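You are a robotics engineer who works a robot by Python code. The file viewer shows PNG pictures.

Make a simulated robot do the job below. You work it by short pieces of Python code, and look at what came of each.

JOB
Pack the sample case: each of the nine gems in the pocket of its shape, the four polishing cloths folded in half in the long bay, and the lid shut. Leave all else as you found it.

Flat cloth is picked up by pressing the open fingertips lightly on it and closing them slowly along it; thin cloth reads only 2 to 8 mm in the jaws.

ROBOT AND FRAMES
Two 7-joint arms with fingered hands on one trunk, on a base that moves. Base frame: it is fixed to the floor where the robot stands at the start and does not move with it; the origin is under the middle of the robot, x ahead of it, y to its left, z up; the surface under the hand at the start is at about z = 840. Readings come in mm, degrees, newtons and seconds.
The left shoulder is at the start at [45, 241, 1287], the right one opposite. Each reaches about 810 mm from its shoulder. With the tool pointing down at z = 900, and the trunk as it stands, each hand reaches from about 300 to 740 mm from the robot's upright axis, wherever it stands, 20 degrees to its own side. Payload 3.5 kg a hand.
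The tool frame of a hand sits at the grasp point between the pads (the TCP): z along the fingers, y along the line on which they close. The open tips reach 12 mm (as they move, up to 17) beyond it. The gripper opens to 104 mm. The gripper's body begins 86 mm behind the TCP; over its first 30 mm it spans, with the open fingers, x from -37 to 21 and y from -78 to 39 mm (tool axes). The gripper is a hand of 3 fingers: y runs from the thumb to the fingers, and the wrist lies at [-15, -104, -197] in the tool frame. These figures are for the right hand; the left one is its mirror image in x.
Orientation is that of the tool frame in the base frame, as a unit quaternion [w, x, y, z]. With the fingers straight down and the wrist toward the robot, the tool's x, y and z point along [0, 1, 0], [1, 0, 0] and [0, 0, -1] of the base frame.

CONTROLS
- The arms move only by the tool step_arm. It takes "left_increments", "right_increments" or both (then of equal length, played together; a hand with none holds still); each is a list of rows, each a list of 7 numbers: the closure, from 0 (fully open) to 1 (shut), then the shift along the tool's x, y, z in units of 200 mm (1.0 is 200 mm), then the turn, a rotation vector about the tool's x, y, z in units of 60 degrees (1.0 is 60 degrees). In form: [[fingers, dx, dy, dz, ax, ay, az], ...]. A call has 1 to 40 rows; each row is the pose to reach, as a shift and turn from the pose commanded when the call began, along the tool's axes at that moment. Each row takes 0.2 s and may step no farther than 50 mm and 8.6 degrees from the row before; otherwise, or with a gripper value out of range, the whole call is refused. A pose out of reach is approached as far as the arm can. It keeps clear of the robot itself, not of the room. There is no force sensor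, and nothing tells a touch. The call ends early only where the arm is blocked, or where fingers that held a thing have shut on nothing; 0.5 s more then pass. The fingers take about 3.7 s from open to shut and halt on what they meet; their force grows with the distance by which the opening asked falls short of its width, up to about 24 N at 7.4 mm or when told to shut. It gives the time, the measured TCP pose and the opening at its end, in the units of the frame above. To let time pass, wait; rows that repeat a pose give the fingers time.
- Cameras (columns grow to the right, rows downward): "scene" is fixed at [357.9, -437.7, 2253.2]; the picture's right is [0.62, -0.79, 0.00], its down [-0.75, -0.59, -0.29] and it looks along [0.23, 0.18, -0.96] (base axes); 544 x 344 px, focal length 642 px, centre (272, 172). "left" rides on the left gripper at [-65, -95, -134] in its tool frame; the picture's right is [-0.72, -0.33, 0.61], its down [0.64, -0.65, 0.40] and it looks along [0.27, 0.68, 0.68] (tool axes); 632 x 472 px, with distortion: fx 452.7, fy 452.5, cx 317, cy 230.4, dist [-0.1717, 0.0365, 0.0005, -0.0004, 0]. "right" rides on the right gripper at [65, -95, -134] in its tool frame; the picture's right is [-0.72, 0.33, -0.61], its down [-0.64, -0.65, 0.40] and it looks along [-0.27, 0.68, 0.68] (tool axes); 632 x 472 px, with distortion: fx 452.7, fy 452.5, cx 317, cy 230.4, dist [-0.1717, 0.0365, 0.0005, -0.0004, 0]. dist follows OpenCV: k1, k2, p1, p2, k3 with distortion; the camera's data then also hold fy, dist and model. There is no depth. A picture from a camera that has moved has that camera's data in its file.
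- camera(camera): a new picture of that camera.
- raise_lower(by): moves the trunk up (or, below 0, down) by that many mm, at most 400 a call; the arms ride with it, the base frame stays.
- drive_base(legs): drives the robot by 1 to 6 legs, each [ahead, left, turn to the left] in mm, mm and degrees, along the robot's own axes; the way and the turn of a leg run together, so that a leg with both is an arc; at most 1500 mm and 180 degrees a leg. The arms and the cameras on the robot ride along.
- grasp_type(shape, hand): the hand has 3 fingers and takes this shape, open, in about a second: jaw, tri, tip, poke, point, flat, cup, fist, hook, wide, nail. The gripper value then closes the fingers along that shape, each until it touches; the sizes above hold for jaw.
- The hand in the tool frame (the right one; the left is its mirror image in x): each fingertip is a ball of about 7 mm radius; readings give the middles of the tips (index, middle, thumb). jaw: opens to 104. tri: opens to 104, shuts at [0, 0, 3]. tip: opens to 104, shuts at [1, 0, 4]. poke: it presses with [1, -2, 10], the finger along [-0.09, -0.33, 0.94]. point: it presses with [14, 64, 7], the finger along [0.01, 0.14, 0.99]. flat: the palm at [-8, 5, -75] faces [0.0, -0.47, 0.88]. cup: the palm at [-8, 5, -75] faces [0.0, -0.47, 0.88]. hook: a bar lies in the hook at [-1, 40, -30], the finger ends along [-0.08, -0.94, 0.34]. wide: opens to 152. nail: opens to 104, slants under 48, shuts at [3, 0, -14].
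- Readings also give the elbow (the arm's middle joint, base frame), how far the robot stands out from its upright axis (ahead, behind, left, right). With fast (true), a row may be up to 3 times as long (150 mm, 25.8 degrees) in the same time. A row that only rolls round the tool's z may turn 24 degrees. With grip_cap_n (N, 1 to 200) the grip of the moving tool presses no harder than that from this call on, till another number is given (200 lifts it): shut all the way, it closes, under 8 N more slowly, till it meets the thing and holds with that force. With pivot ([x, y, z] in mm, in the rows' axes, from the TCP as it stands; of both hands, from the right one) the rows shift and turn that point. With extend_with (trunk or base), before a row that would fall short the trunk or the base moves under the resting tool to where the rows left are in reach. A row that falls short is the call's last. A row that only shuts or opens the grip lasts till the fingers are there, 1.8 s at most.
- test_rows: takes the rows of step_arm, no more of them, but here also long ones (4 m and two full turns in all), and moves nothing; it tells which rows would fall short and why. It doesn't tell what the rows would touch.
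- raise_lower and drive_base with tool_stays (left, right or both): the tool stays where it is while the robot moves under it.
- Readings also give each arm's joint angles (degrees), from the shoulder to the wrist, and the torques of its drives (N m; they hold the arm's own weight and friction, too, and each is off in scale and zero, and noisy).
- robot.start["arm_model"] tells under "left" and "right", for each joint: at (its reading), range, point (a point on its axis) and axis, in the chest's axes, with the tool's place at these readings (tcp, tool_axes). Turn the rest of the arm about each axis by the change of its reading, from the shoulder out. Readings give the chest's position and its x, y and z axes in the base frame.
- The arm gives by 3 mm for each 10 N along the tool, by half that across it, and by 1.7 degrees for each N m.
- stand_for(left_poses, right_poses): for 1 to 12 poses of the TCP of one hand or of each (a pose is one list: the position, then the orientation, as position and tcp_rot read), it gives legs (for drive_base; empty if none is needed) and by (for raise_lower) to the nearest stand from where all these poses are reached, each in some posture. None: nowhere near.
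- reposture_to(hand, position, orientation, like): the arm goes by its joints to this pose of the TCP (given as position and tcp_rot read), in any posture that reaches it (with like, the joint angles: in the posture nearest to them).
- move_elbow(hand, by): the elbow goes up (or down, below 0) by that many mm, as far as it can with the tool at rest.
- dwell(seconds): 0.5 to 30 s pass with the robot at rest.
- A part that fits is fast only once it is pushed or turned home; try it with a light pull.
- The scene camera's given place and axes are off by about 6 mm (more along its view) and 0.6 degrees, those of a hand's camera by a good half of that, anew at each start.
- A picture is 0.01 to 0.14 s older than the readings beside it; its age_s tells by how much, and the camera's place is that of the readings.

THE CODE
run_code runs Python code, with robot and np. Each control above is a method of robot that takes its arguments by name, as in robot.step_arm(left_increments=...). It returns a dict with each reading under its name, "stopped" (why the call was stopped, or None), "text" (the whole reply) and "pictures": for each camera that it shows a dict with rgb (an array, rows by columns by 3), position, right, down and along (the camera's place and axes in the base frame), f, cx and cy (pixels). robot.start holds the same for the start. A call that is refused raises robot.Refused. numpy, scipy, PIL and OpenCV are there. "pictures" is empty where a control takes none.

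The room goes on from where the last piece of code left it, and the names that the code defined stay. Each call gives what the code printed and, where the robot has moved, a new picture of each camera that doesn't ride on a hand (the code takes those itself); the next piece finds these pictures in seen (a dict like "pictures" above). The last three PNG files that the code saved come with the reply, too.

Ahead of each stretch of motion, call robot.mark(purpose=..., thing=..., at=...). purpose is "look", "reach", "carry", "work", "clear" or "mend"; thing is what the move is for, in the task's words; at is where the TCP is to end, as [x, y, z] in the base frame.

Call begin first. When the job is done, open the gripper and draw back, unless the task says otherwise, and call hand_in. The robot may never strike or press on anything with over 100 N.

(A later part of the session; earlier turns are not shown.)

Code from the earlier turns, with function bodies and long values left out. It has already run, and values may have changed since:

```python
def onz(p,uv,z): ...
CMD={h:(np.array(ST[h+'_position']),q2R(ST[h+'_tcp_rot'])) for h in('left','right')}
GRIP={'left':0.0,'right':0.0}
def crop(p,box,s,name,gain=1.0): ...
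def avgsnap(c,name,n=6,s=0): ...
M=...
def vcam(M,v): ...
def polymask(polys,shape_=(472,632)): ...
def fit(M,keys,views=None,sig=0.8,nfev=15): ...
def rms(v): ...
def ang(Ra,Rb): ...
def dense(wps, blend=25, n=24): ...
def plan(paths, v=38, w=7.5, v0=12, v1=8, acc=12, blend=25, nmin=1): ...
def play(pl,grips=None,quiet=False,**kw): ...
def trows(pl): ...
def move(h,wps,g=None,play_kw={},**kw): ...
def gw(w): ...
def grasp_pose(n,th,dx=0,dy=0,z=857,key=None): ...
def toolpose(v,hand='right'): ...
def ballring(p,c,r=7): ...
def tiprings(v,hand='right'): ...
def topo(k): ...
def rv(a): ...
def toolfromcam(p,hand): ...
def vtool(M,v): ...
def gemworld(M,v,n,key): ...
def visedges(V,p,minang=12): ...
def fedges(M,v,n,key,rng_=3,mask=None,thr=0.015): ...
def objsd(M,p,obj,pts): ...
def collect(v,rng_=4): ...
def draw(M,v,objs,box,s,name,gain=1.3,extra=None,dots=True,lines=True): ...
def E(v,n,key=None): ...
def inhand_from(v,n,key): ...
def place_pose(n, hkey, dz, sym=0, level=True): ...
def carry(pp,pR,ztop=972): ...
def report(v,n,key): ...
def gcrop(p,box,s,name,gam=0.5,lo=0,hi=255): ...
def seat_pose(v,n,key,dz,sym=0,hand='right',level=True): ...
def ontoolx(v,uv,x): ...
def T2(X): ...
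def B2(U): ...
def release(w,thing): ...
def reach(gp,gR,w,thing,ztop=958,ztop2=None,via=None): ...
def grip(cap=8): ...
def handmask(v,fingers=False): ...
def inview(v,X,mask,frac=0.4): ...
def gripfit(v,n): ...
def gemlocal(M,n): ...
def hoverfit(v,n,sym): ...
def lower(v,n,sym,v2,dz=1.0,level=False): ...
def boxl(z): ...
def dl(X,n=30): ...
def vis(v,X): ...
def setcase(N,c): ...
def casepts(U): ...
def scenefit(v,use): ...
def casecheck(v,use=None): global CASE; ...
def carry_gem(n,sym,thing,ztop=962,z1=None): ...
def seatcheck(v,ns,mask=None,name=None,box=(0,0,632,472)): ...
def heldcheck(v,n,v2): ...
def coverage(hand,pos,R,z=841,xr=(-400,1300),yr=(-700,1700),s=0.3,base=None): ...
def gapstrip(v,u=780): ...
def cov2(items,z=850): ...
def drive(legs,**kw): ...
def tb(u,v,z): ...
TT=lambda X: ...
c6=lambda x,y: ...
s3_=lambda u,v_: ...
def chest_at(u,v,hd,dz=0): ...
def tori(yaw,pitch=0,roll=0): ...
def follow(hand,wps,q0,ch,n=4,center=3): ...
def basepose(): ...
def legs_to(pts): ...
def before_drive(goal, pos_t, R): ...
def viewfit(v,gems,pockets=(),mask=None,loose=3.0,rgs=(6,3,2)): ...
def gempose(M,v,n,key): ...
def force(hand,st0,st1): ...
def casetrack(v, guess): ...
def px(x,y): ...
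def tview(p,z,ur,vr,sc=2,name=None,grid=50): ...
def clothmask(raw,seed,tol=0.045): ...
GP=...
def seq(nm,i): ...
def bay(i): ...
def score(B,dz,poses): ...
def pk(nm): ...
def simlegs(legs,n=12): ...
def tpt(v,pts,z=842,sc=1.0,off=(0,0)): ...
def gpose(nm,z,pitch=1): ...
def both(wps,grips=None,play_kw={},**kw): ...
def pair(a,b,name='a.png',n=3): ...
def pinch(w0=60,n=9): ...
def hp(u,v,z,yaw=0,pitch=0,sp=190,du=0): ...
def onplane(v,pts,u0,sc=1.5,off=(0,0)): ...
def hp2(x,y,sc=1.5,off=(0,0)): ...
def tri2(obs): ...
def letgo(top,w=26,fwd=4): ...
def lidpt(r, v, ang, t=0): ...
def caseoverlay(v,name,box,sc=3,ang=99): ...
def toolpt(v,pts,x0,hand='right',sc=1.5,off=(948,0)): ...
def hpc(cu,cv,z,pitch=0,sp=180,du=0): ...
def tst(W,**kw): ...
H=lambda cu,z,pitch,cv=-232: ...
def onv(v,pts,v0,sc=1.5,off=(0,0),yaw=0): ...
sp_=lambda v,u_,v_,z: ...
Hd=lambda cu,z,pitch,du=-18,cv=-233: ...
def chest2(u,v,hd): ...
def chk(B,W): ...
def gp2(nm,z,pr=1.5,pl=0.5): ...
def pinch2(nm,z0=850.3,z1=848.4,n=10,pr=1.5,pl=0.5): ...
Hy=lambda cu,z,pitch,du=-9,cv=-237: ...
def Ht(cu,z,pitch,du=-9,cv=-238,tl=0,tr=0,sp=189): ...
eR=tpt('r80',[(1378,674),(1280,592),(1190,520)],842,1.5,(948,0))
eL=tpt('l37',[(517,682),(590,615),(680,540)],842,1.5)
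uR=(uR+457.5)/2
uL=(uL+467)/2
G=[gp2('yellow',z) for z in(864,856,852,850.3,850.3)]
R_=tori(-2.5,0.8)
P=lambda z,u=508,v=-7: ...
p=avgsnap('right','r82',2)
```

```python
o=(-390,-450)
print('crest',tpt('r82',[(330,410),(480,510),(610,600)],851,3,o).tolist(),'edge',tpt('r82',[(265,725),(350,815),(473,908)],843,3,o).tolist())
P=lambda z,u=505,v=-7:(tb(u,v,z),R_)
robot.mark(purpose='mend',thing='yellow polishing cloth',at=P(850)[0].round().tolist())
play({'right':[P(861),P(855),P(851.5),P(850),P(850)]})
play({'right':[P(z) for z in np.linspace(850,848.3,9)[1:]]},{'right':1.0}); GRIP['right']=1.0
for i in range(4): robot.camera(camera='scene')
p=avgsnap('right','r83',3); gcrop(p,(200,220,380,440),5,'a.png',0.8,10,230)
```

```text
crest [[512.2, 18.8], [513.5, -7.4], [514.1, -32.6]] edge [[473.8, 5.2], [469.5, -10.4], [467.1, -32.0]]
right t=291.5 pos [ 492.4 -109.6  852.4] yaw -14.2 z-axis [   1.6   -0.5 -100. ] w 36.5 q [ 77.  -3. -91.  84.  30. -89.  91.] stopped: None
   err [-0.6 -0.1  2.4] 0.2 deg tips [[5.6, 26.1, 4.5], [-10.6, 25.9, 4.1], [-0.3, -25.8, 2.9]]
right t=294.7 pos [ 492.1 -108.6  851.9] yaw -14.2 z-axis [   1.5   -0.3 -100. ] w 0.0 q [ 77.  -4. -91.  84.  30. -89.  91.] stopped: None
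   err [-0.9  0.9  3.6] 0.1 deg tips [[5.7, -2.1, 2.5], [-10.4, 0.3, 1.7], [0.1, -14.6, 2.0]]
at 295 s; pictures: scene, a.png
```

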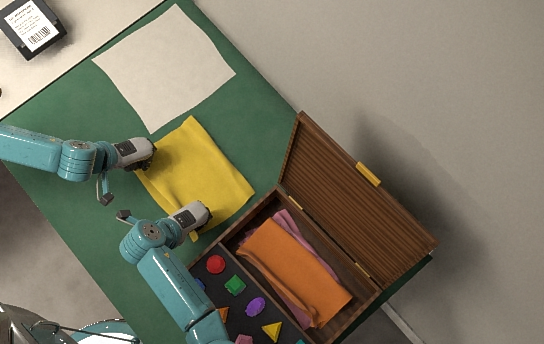

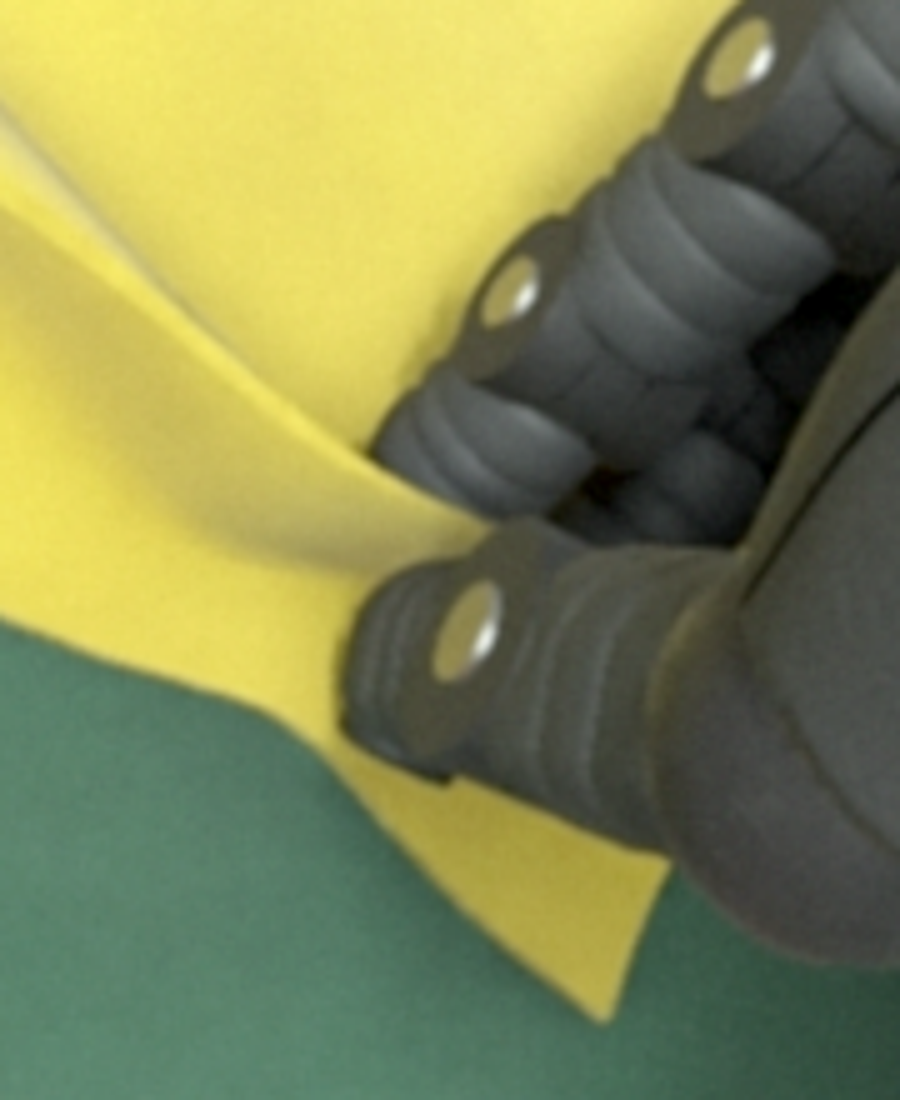

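```python
robot.mark(purpose='carry',thing='yellow polishing cloth',at=tb(520,-60,1165).round().tolist())
both([hp(506,86,905,-1,3,186,-3)],{'right':1.0,'left':1.0},v=20,v0=6,v1=18,acc=6)
pair('r84','l39',n=1)
```

```text
right t=296.2 pos [ 493.5 -110.1  905.1] yaw -12.5 z-axis [  5.1  -1.3 -99.9] w 0.0 q [ 82.  -2. -88.  90.  33. -93.  90.] stopped: None
   err [-0.4 -0.4  0.1] 0.2 deg tips [[6.0, -0.8, 2.9], [-10.4, 0.3, 1.7], [0.1, -14.6, 2.0]]
left t=296.2 pos [531.4  72.4 905.1] yaw -12.8 z-axis [  5.2  -1.  -99.9] w 1.0 q [ 74.  67. -78. 123.  41. -65.  64.] stopped: None
   err [-0.5  0.   0.1] 0.1 deg tips [[-5.1, -4.5, 2.3], [10.8, 5.1, 1.8], [4.4, -6.5, 0.2]]
at 296 s; pictures: scene, a.png
```

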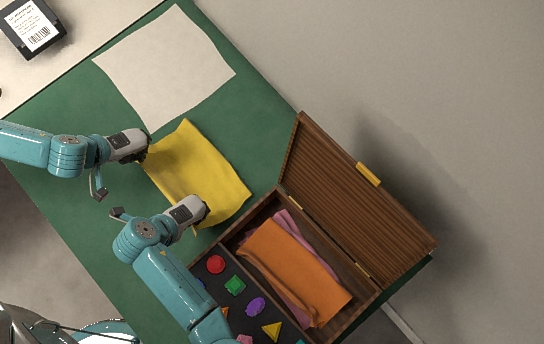

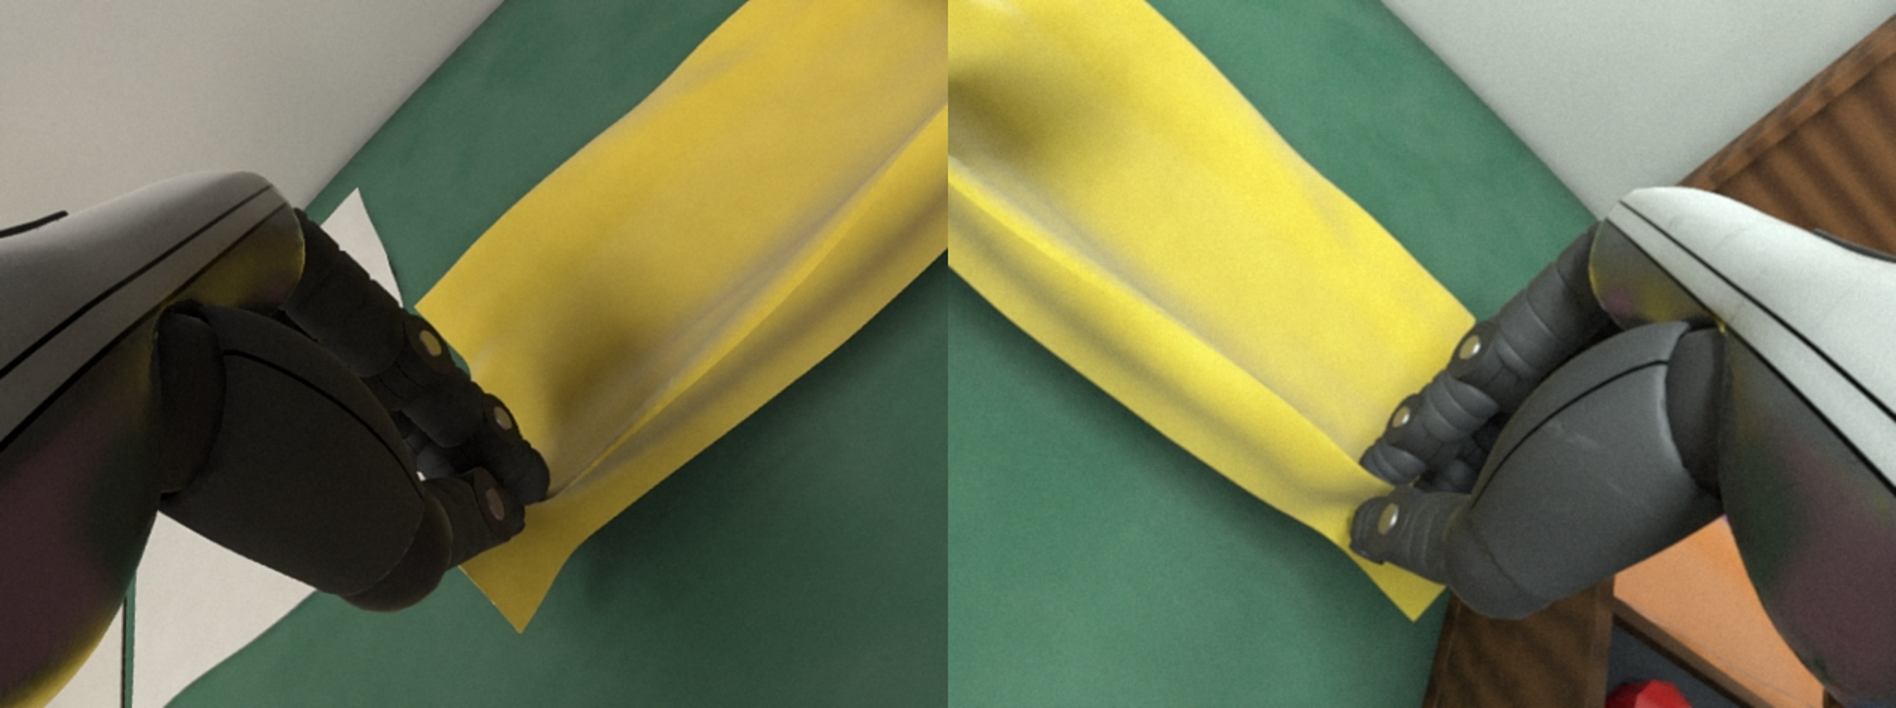

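```python
Hy=lambda cu,z,pitch,du=-4,cv=-235:hpc(cu,cv,z,pitch,187,du)
W=[hp(530,80,1100,0,8,187,-4),hp(545,0,1168,2,10,187,-4),Hy(640,1165,10)]
robot.mark(purpose='carry',thing='yellow polishing cloth',at=W[-1]['right'][0].round().tolist())
both(W,v=24,v0=12,v1=3,acc=3.5,blend=[45,40])
for i in range(8): robot.camera(camera='scene')
pair('r85','l40',n=1)
p=avgsnap('scene','s48',1); tview(vcam(M,'s48'),955,(460,680),(-420,-40),3,'b.png',20); print(TT(CMD['right'][0]),TT(CMD['left'][0]))
```

```text
right t=302.1 pos [ 488.2 -432.1 1165.5] yaw -8.4 z-axis [ 17.3  -2.4 -98.5] w 0.0 q [103.  49. -63. 108.  64. -89.  50.] stopped: None
   err [0.4 0.5 0.5] 0.3 deg tips [[6.0, -0.8, 2.9], [-10.4, 0.3, 1.7], [0.1, -14.6, 2.0]]
left t=302.1 pos [ 510.2 -246.6 1165.5] yaw -8.4 z-axis [ 17.6  -3.  -98.4] w 1.0 q [115.   4. -78.  88.  58. -99.  80.] stopped: None
   err [-0.1  0.3  0.5] 0.4 deg tips [[-5.1, -4.5, 2.3], [10.8, 5.1, 1.8], [4.3, -6.0, 0.5]]
[[ 565.55 -324.38 1165.  ]] [[ 549.8 -138.  1165. ]]
at 303 s; pictures: scene, a.png, b.png
```

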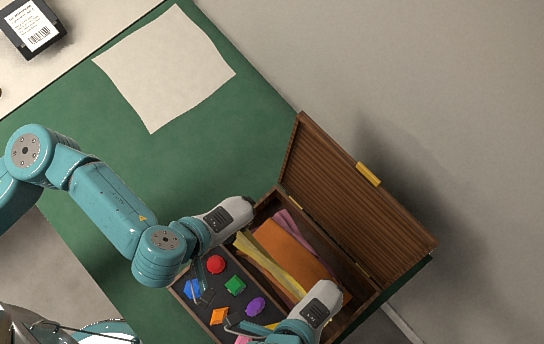

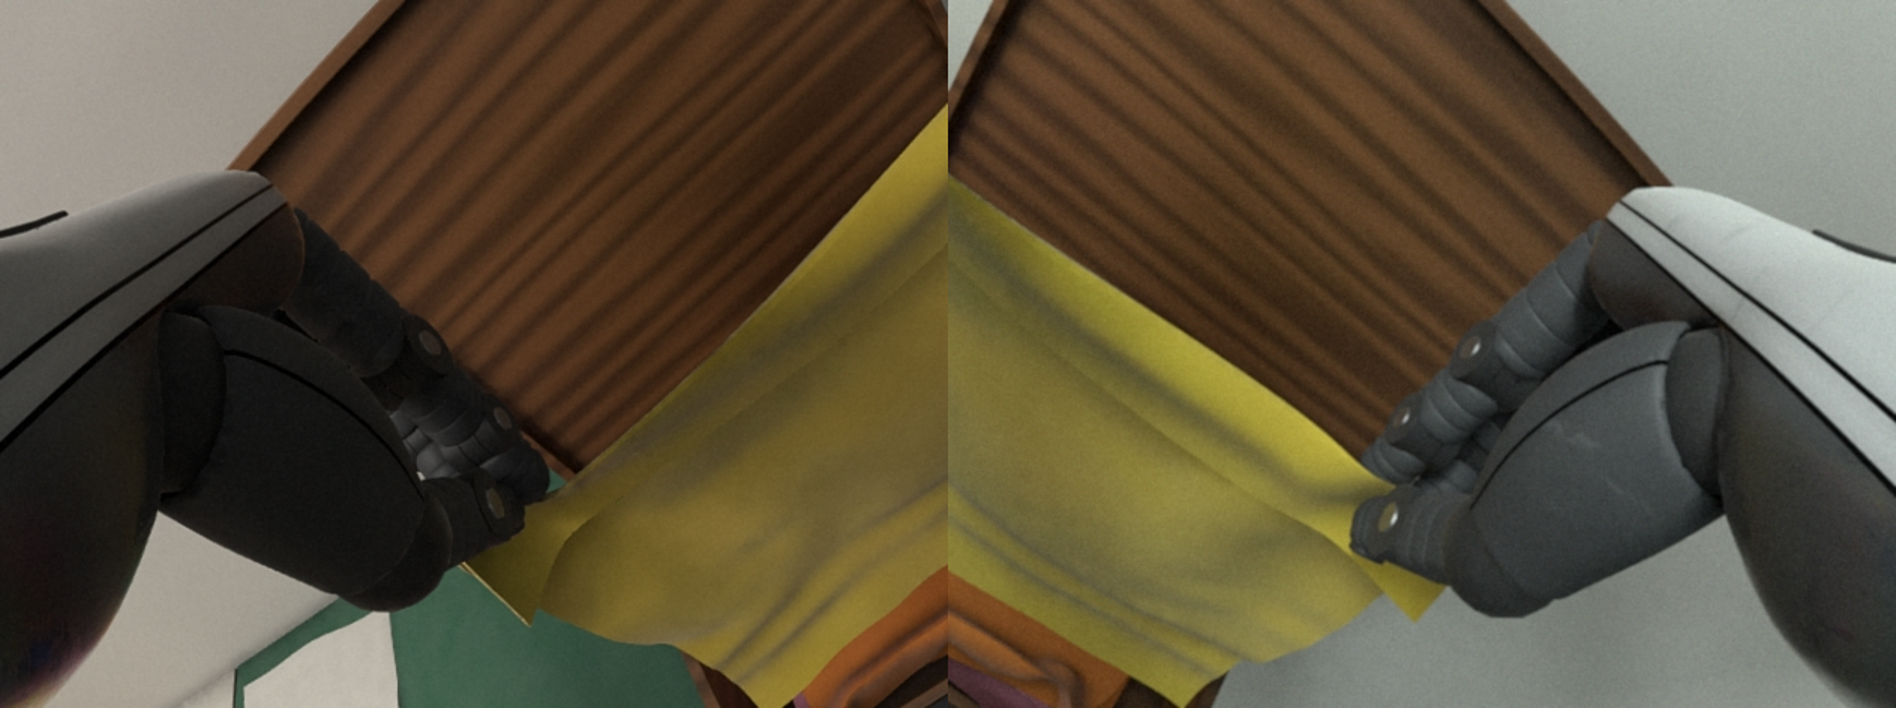

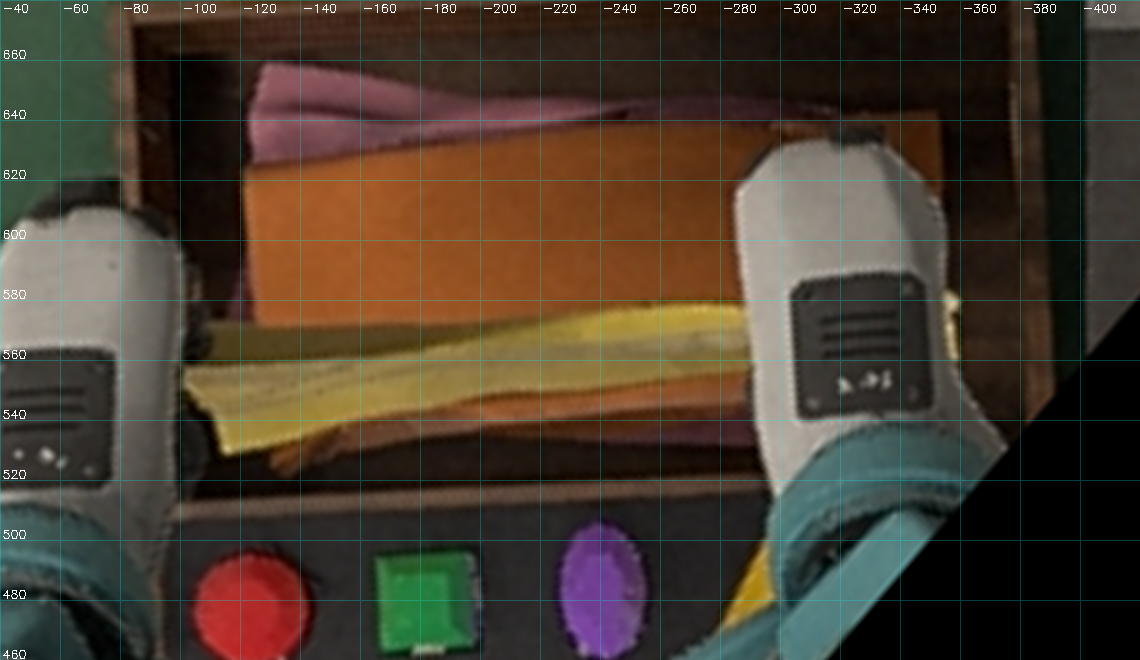

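```python
for z in(935,950,965,980):
    print(z,'R',tpt('r85',[(950,577),(1060,632),(1183,706)],z,1.5,(948,0)).tolist(),'L',tpt('l40',[(945,568),(860,635),(785,702)],z,1.5).tolist(),
      'S',[TT(onz(vcam(M,'s48'),sp_('s48',u_,v_,955)[None],z))[0,:2].round(1).tolist() for u_,v_ in[(529,-115),(541,-160),(549.5,-220),(555,-280)]])
print('flap R',onplane('r85',[(950,265),(1150,425),(1340,545)],548,off=(948,0)).tolist(),'crest',onplane('r85',[(950,178),(1200,345)],556,off=(948,0)).tolist())
print('flap L',onplane('l40',[(945,255),(720,420),(570,545)],540).tolist())
```

```text
935 R [[555.2, -243.2], [566.8, -298.3], [573.1, -369.5]] L [[553.3, -219.0], [547.3, -169.4], [536.9, -122.6]] S [[530.5, -111.4], [542.6, -157.1], [551.3, -218.0], [556.9, -278.9]]
950 R [[550.4, -244.1], [561.5, -296.9], [567.5, -364.9]] L [[548.2, -218.6], [542.4, -171.1], [532.5, -126.4]] S [[529.4, -114.1], [541.4, -159.3], [549.9, -219.5], [555.5, -279.7]]
965 R [[545.6, -245.1], [556.2, -295.4], [561.9, -360.4]] L [[543.0, -218.2], [537.6, -172.9], [528.1, -130.2]] S [[528.3, -116.8], [540.2, -161.5], [548.6, -221.0], [554.1, -280.5]]
980 R [[540.7, -246.0], [550.9, -293.9], [556.3, -355.8]] L [[537.9, -217.8], [532.7, -174.6], [523.7, -133.9]] S [[527.2, -119.5], [538.9, -163.7], [547.3, -222.5], [552.7, -281.4]]
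flap R [[548.0, -201.5, 1129.7], [548.0, -265.2, 1136.4], [548.0, -319.7, 1148.8]] crest [[556.0, -188.2, 1144.1], [556.0, -261.2, 1161.3]]
flap L [[540.0, -257.3, 1143.9], [540.0, -191.9, 1144.5], [540.0, -138.2, 1136.3]]
at 303 s; pictures: none, as the robot has not moved
```

```python
W=[Hy(625,1125,10,10,-237),Hy(624,1074,10,10,-237),Hy(682,1060,13,2,-236),Hy(738,1004,17,-4,-235)]
robot.mark(purpose='work',thing='yellow polishing cloth',at=W[-1]['right'][0].round().tolist())
both(W,v=17,v0=6,v1=6,acc=4,blend=[12,7,20])
pair('r86','l41',n=1)
p=avgsnap('scene','s49',2); tview(vcam(M,'s49'),872,(480,740),(-420,-40),3,'b.png');
```

```text
right t=306.4 pos [ 585.5 -446.  1004.2] yaw -8.1 z-axis [ 29.3  -4.2 -95.5] w 0.0 q [ 84.  45. -72.  97.  39. -62.  54.] stopped: None
   err [0.7 0.4 0.2] 0.2 deg tips [[6.0, -0.8, 2.9], [-10.4, 0.3, 1.7], [0.4, -14.1, 1.8]]
left t=306.4 pos [ 606.7 -260.7 1004.6] yaw -8.2 z-axis [ 28.7  -3.9 -95.7] w 1.0 q [100.   4. -94.  77.  38. -78.  85.] stopped: None
   err [-0.6  0.   0.6] 0.2 deg tips [[-5.1, -4.5, 2.3], [10.8, 5.1, 1.8], [4.3, -6.0, 0.5]]
at 307 s; pictures: scene, a.png, b.png
```

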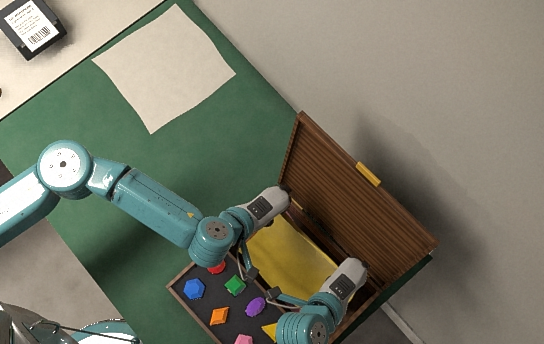

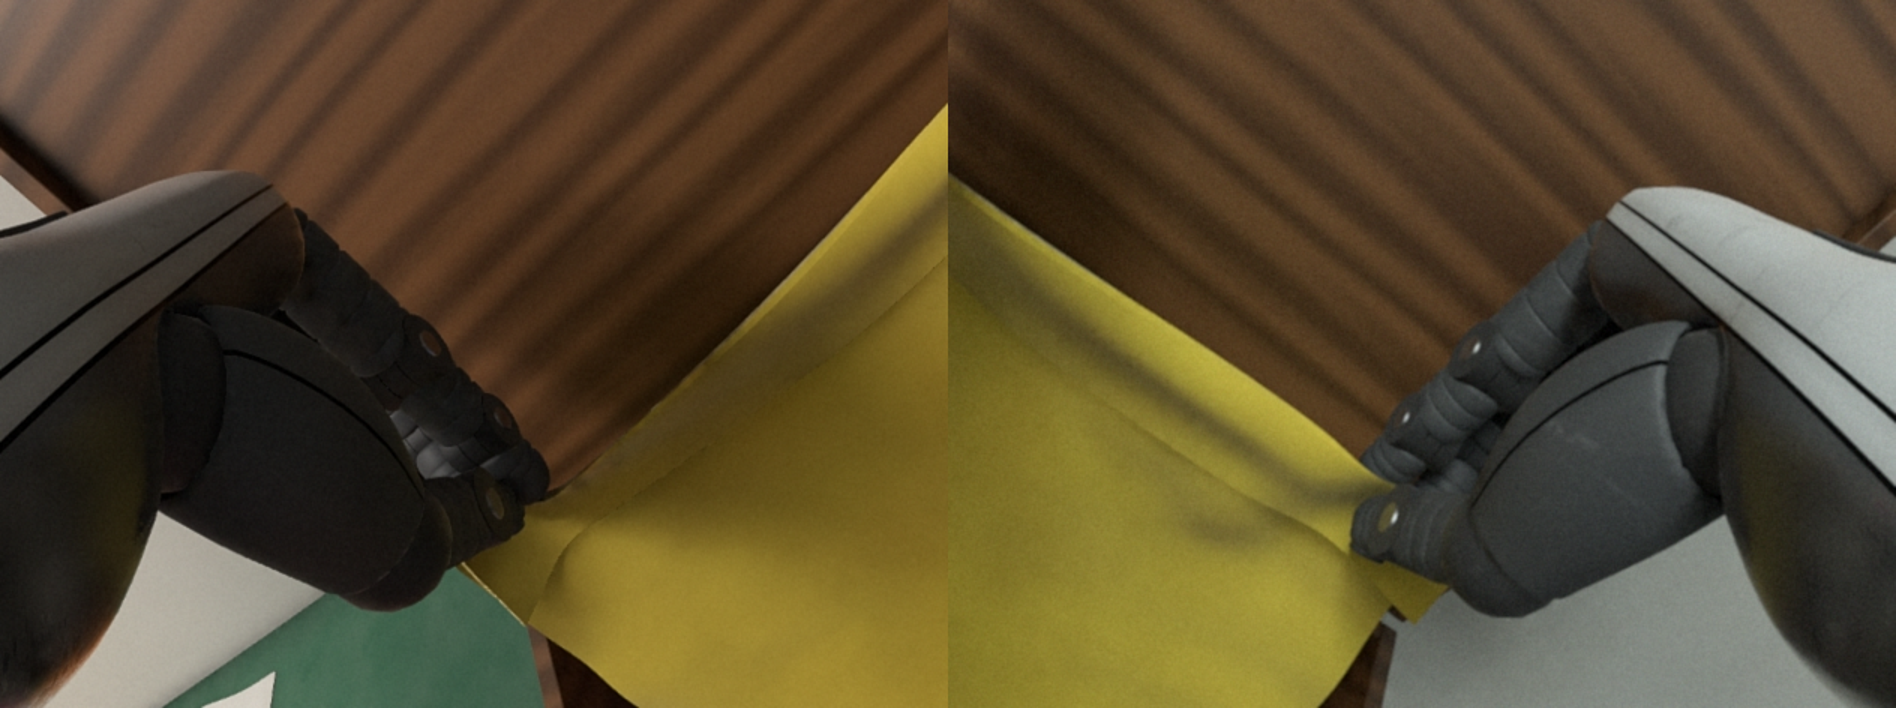

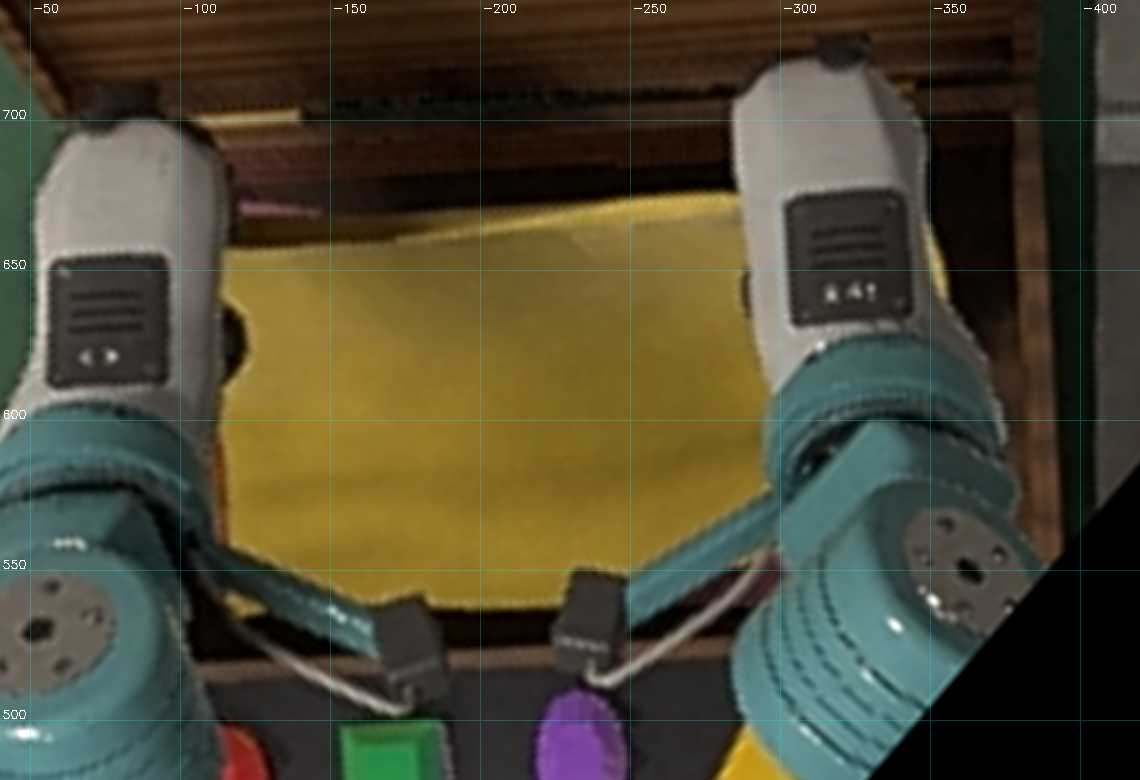

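```python
W=[Hy(741,973,15,-4),Hy(698,952,-4,-5),Hy(663,918,-19,-6),Hy(662,890,-22,-6)]
robot.mark(purpose='work',thing='yellow polishing cloth',at=W[-1]['right'][0].round().tolist())
both(W,v=18,w=6,v0=6,v1=5,acc=5,blend=[14,22,12])
pair('r87','l42',n=1)
p=avgsnap('scene','s50',2); tview(vcam(M,'s50'),880,(480,740),(-420,-40),3,'b.png');
```

```text
right t=309.7 pos [ 510.7 -435.9  890.3] yaw -8.2 z-axis [-36.9   5.1 -92.8] w 0.0 q [ 82.  36. -75.  77.  67. -80.  36.] stopped: None
   err [ 0.1 -0.1  0.3] 0.1 deg tips [[6.0, -0.8, 2.9], [-9.5, -1.3, 1.8], [-0.5, -14.2, 1.9]]
left t=309.7 pos [ 530.4 -250.5  890.8] yaw -8.2 z-axis [-37.2   5.2 -92.7] w 0.0 q [ 89.  -3. -86.  55.  66. -81.  63.] stopped: None
   err [-0.7 -0.6  0.8] 0.1 deg tips [[-5.5, -6.9, -0.2], [11.8, 5.0, 3.9], [3.6, -2.7, -0.9]]
at 310 s; pictures: scene, a.png, b.png
```

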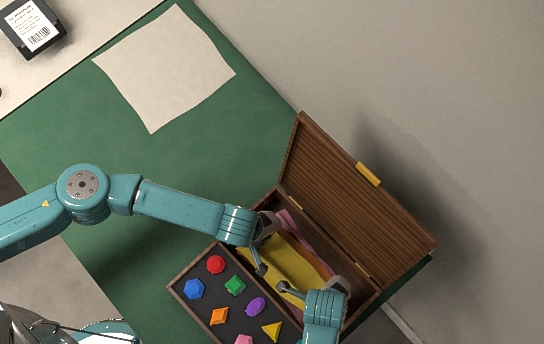

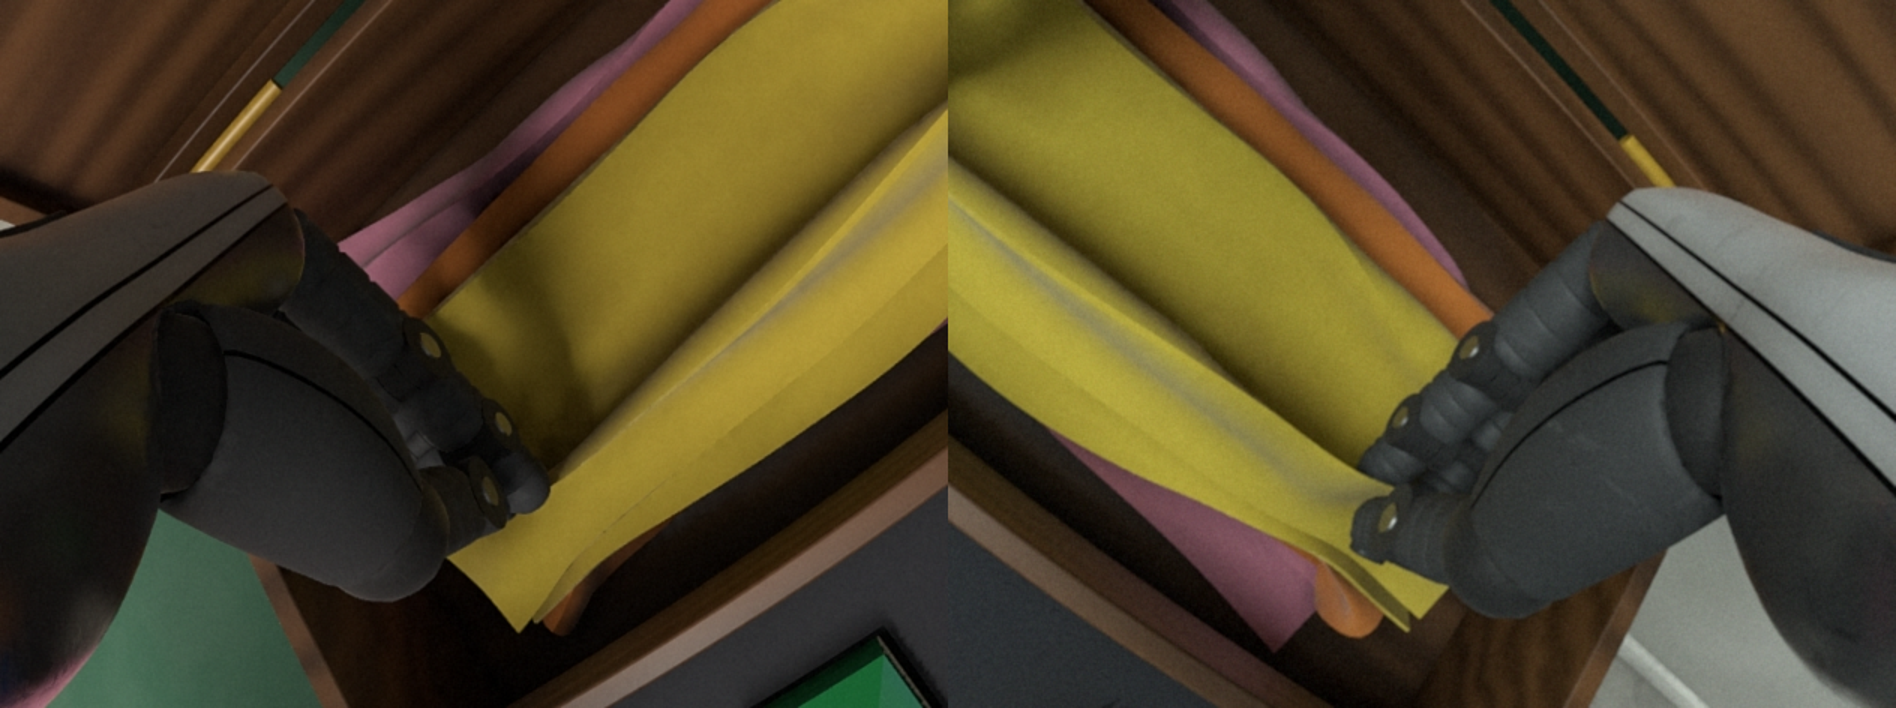

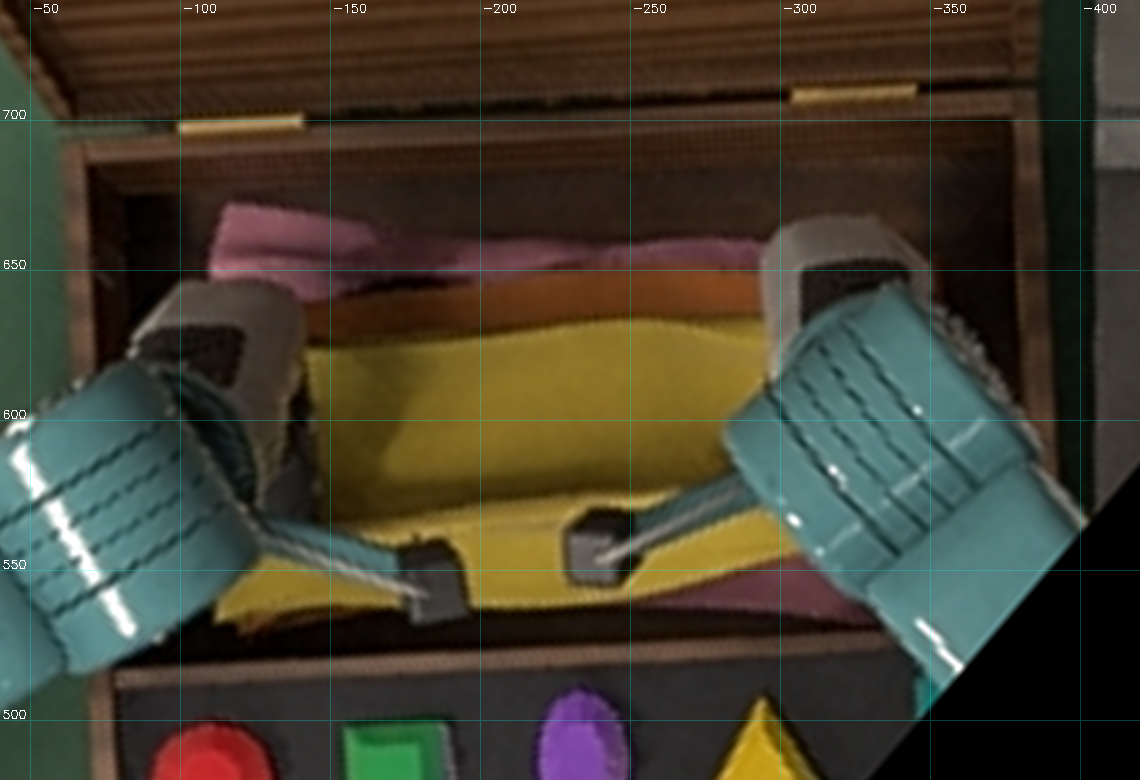

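```python
W=[Hy(660,897,-22,-6),Hy(644,896,-22,-4),Hy(643,888,-22,-4)]
robot.mark(purpose='work',thing='yellow polishing cloth',at=W[-1]['right'][0].round().tolist())
both(W,v=8,v0=6,v1=4,acc=4,blend=4)
pair('r88','l43',n=1)
p=avgsnap('scene','s51',2); tview(vcam(M,'s51'),880,(480,740),(-420,-40),3,'b.png');
```

```text
right t=311.2 pos [ 490.9 -432.9  888.5] yaw -8.4 z-axis [-36.9   5.2 -92.8] w 0.0 q [ 82.  39. -77.  84.  67. -80.  40.] stopped: None
   err [0.1 0.1 0.5] 0.3 deg tips [[6.0, -0.8, 2.9], [-9.5, -1.3, 1.8], [-0.5, -14.2, 1.9]]
left t=311.2 pos [ 512.9 -247.8  888.6] yaw -8.1 z-axis [-37.2   5.1 -92.7] w 0.0 q [ 88.  -0. -86.  63.  65. -83.  68.] stopped: None
   err [-0.3 -0.5  0.6] 0.1 deg tips [[-5.5, -6.9, -0.2], [11.8, 5.0, 3.9], [3.6, -2.7, -0.9]]
at 311 s; pictures: scene, a.png, b.png
```

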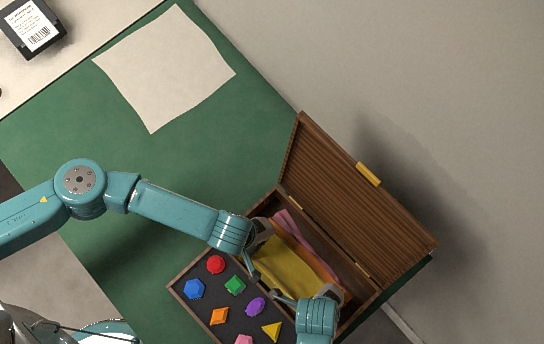

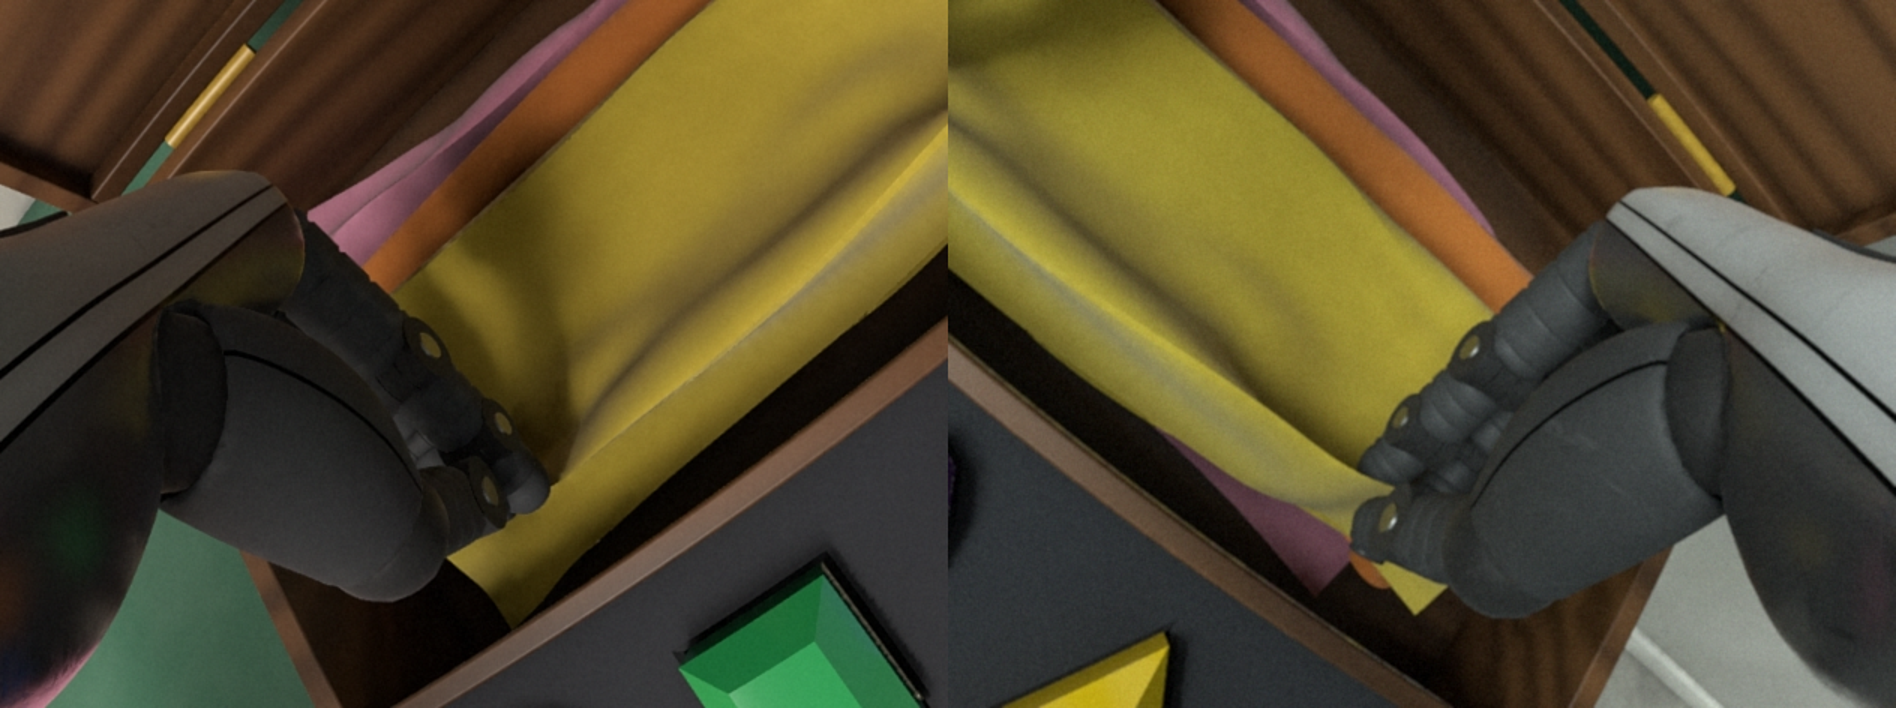

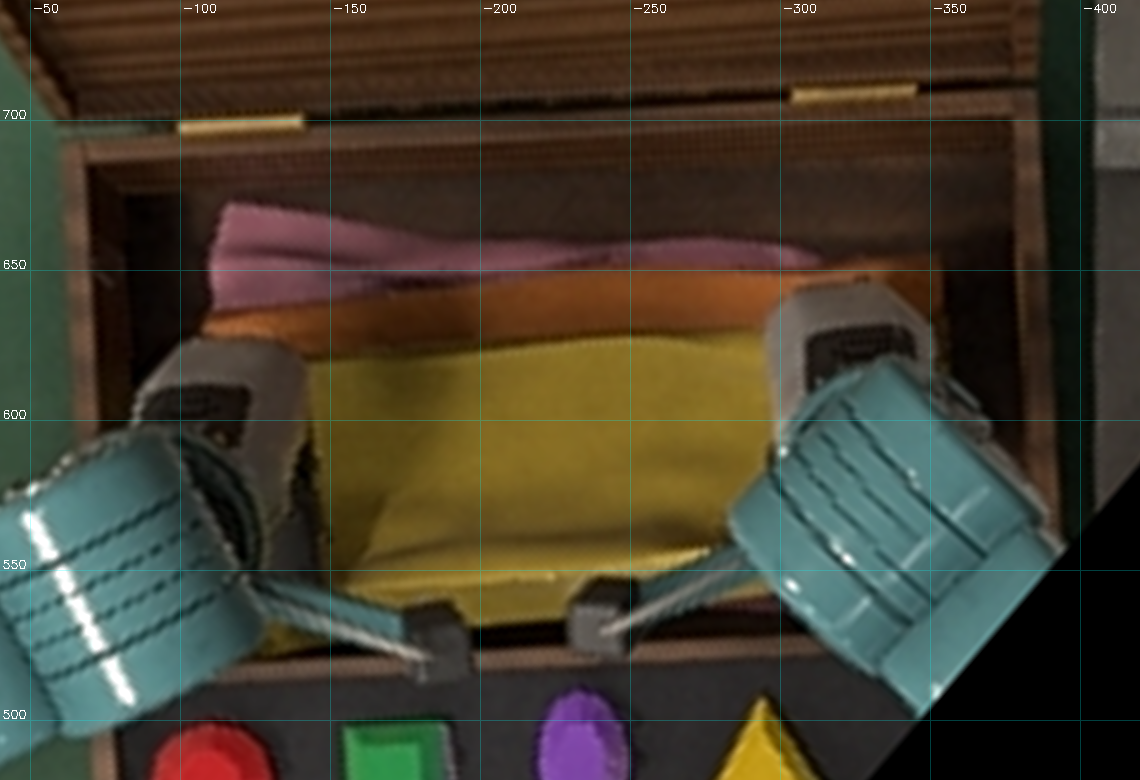

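```python
W=[Hy(662,930,-16,-4),Hy(715,990,4,-4),Hy(754,1030,18,0)]
robot.mark(purpose='mend',thing='yellow polishing cloth',at=W[-1]['right'][0].round().tolist())
both(W,v=18,w=6,v0=6,v1=4,acc=5,blend=[15,20])
pair('r89','l44',n=1)
p=avgsnap('scene','s52',2); tview(vcam(M,'s52'),872,(480,740),(-420,-40),3,'b.png');
```

```text
right t=314.2 pos [ 598.8 -448.1 1030.7] yaw -8.2 z-axis [ 30.2  -4.1 -95.2] w 0.0 q [ 86.  43. -70.  94.  41. -63.  50.] stopped: None
   err [0.1 0.3 0.7] 0.3 deg tips [[6.0, -0.8, 2.9], [-9.9, 0.2, 2.0], [0.0, -14.3, 1.9]]
left t=314.2 pos [ 625.2 -263.4 1030.6] yaw -8.1 z-axis [ 30.5  -4.4 -95.1] w 1.3 q [102.   2. -93.  72.  40. -76.  82.] stopped: None
   err [ 0.1 -0.1  0.6] 0.1 deg tips [[-5.9, -5.3, 0.7], [10.9, 3.4, 3.3], [3.7, -1.7, -2.5]]
at 314 s; pictures: scene, a.png, b.png
```

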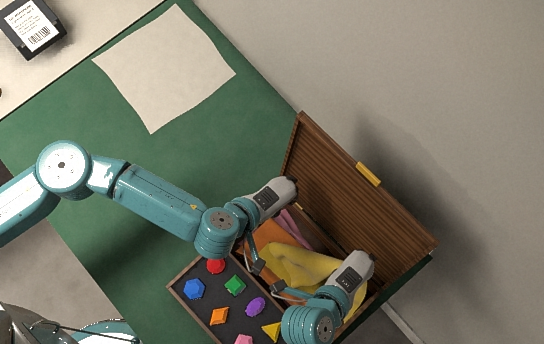

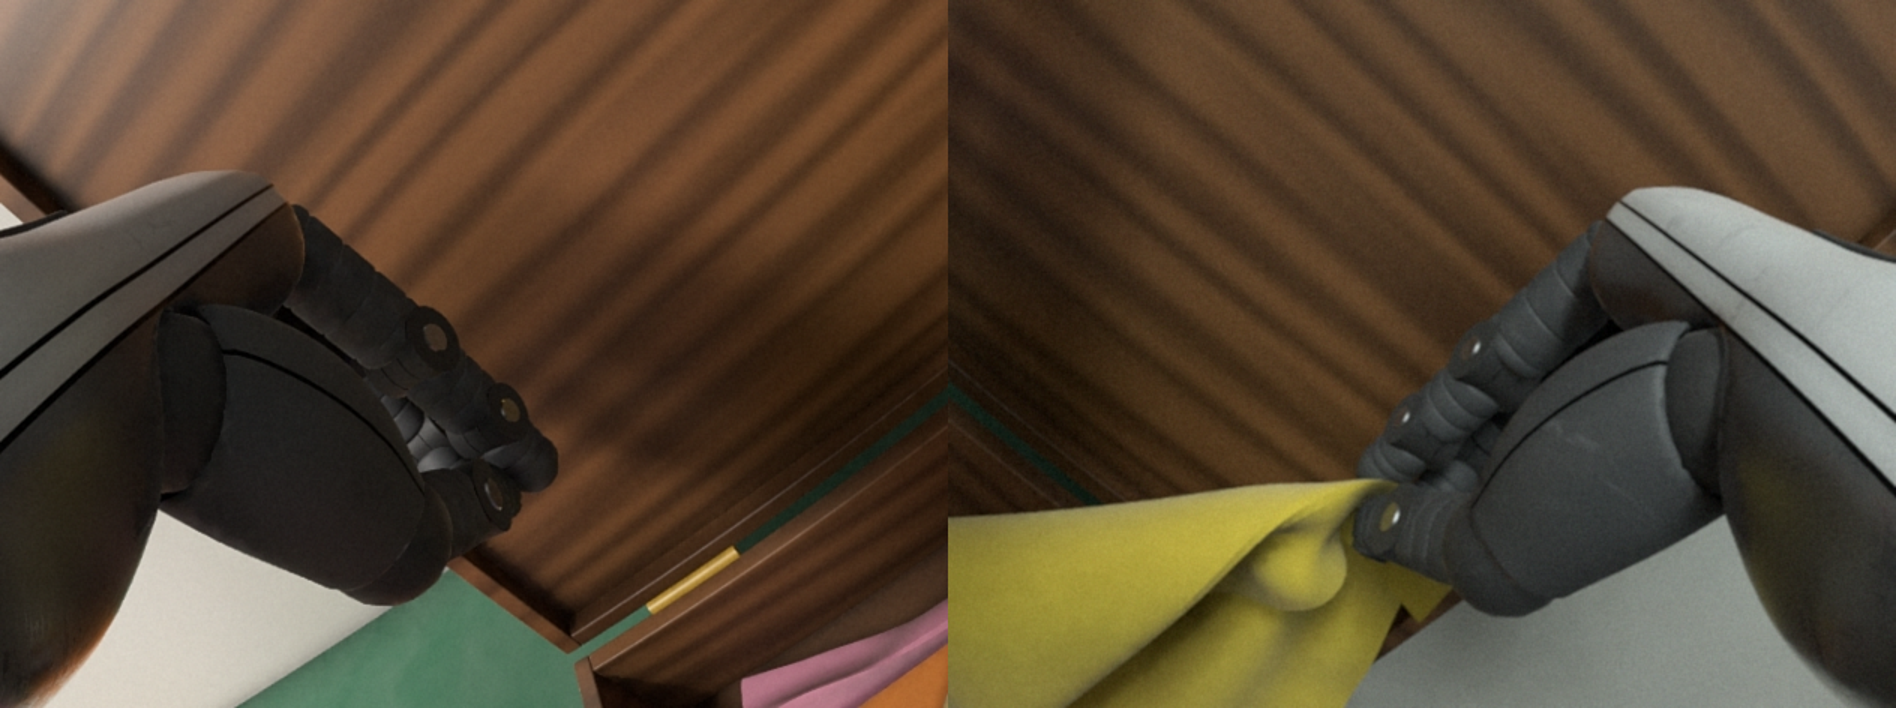

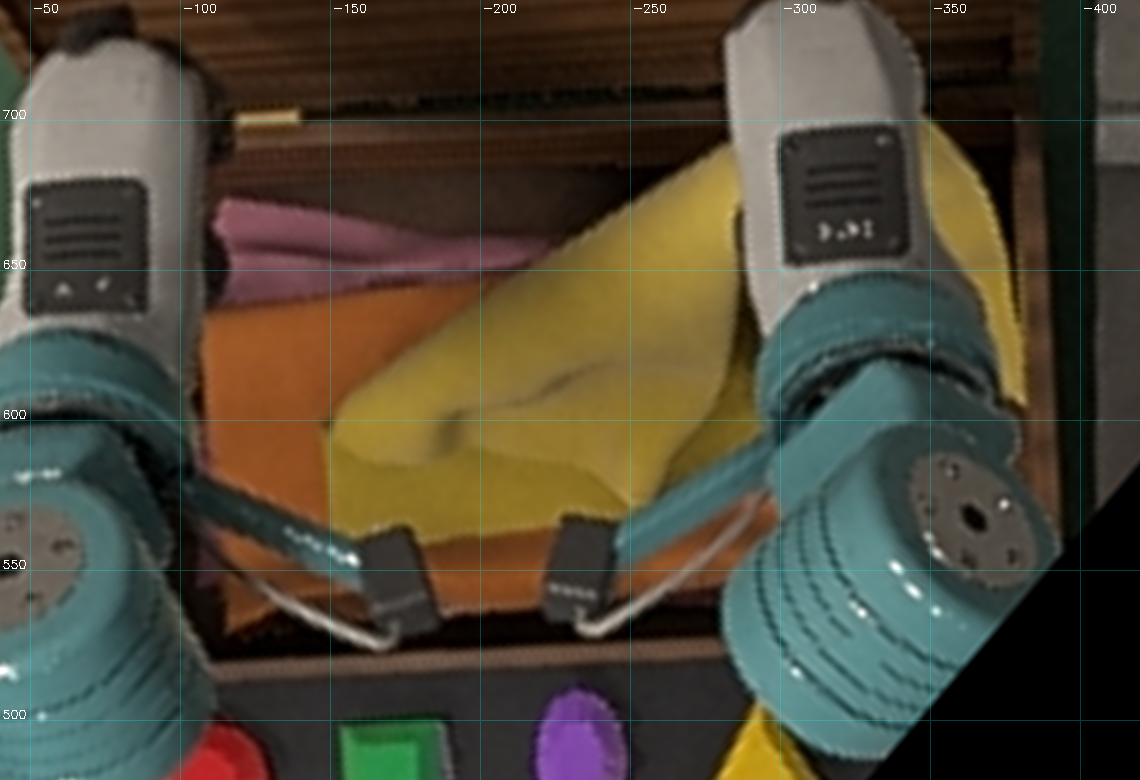

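```python
Wr=[(tb(640,-305,1200),tori(3,18)),(tb(580,-200,1268),tori(3,20)),(tb(540,20,1262),tori(3,20))]
Wl=[(tb(600,-20,1090),tori(-5,14)),(tb(530,130,1090),tori(-25,12)),(tb(470,270,1080),tori(-45,12))]
W=[{'right':a,'left':b} for a,b in zip(Wr,Wl)]
print(tst(W))
robot.mark(purpose='mend',thing='yellow polishing cloth',at=Wr[-1][0].round().tolist())
r=both(W,{'left':gw(44),'right':1.0},v=26,v0=8,v1=3,acc=4,blend=[40,50])
if r:
    for i in range(8): robot.camera(camera='scene')
    pair('r90','l45',n=1)
    p=avgsnap('scene','s53',1); crop(p,(30,20,400,344),3,'b.png')
```

```text
(18, 'every row is in reach\nleft fingertips at the last pose, as now bent (base frame): [[507.0, 165.0, 1077.0], [527.0, 171.0, 1077.0], [515.0, 174.0, 1080.0]]\nright fingertips at the last pose, as now bent (base frame): [[534.0, -84.0, 1259.0], [532.0, -100.0, 1260.0], [520.0, -88.0, 1255.0]]')
right t=320.4 pos [ 532.8  -89.6 1262.2] yaw -8.7 z-axis [ 34.4  -5.3 -93.8] w 0.0 q [132.  -8. -82.  71.  64. -90.  76.] stopped: None
   err [0.  0.6 0.2] 0.3 deg tips [[6.0, -0.8, 2.9], [-9.7, -0.6, 2.4], [-0.6, -13.0, 1.7]]
left t=320.4 pos [ 515.4  169.  1079.5] yaw -56.7 z-axis [ 11.2 -17.4 -97.8] w 44.2 q [102.  89. -79. 107. 117. -60. -30.] stopped: None
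   err [ 0.3  0.2 -0.5] 0.1 deg tips [[-5.8, 29.0, 4.3], [11.9, 29.5, 3.9], [-0.2, -30.1, 2.2]]
at 321 s; pictures: scene, a.png, b.png
```

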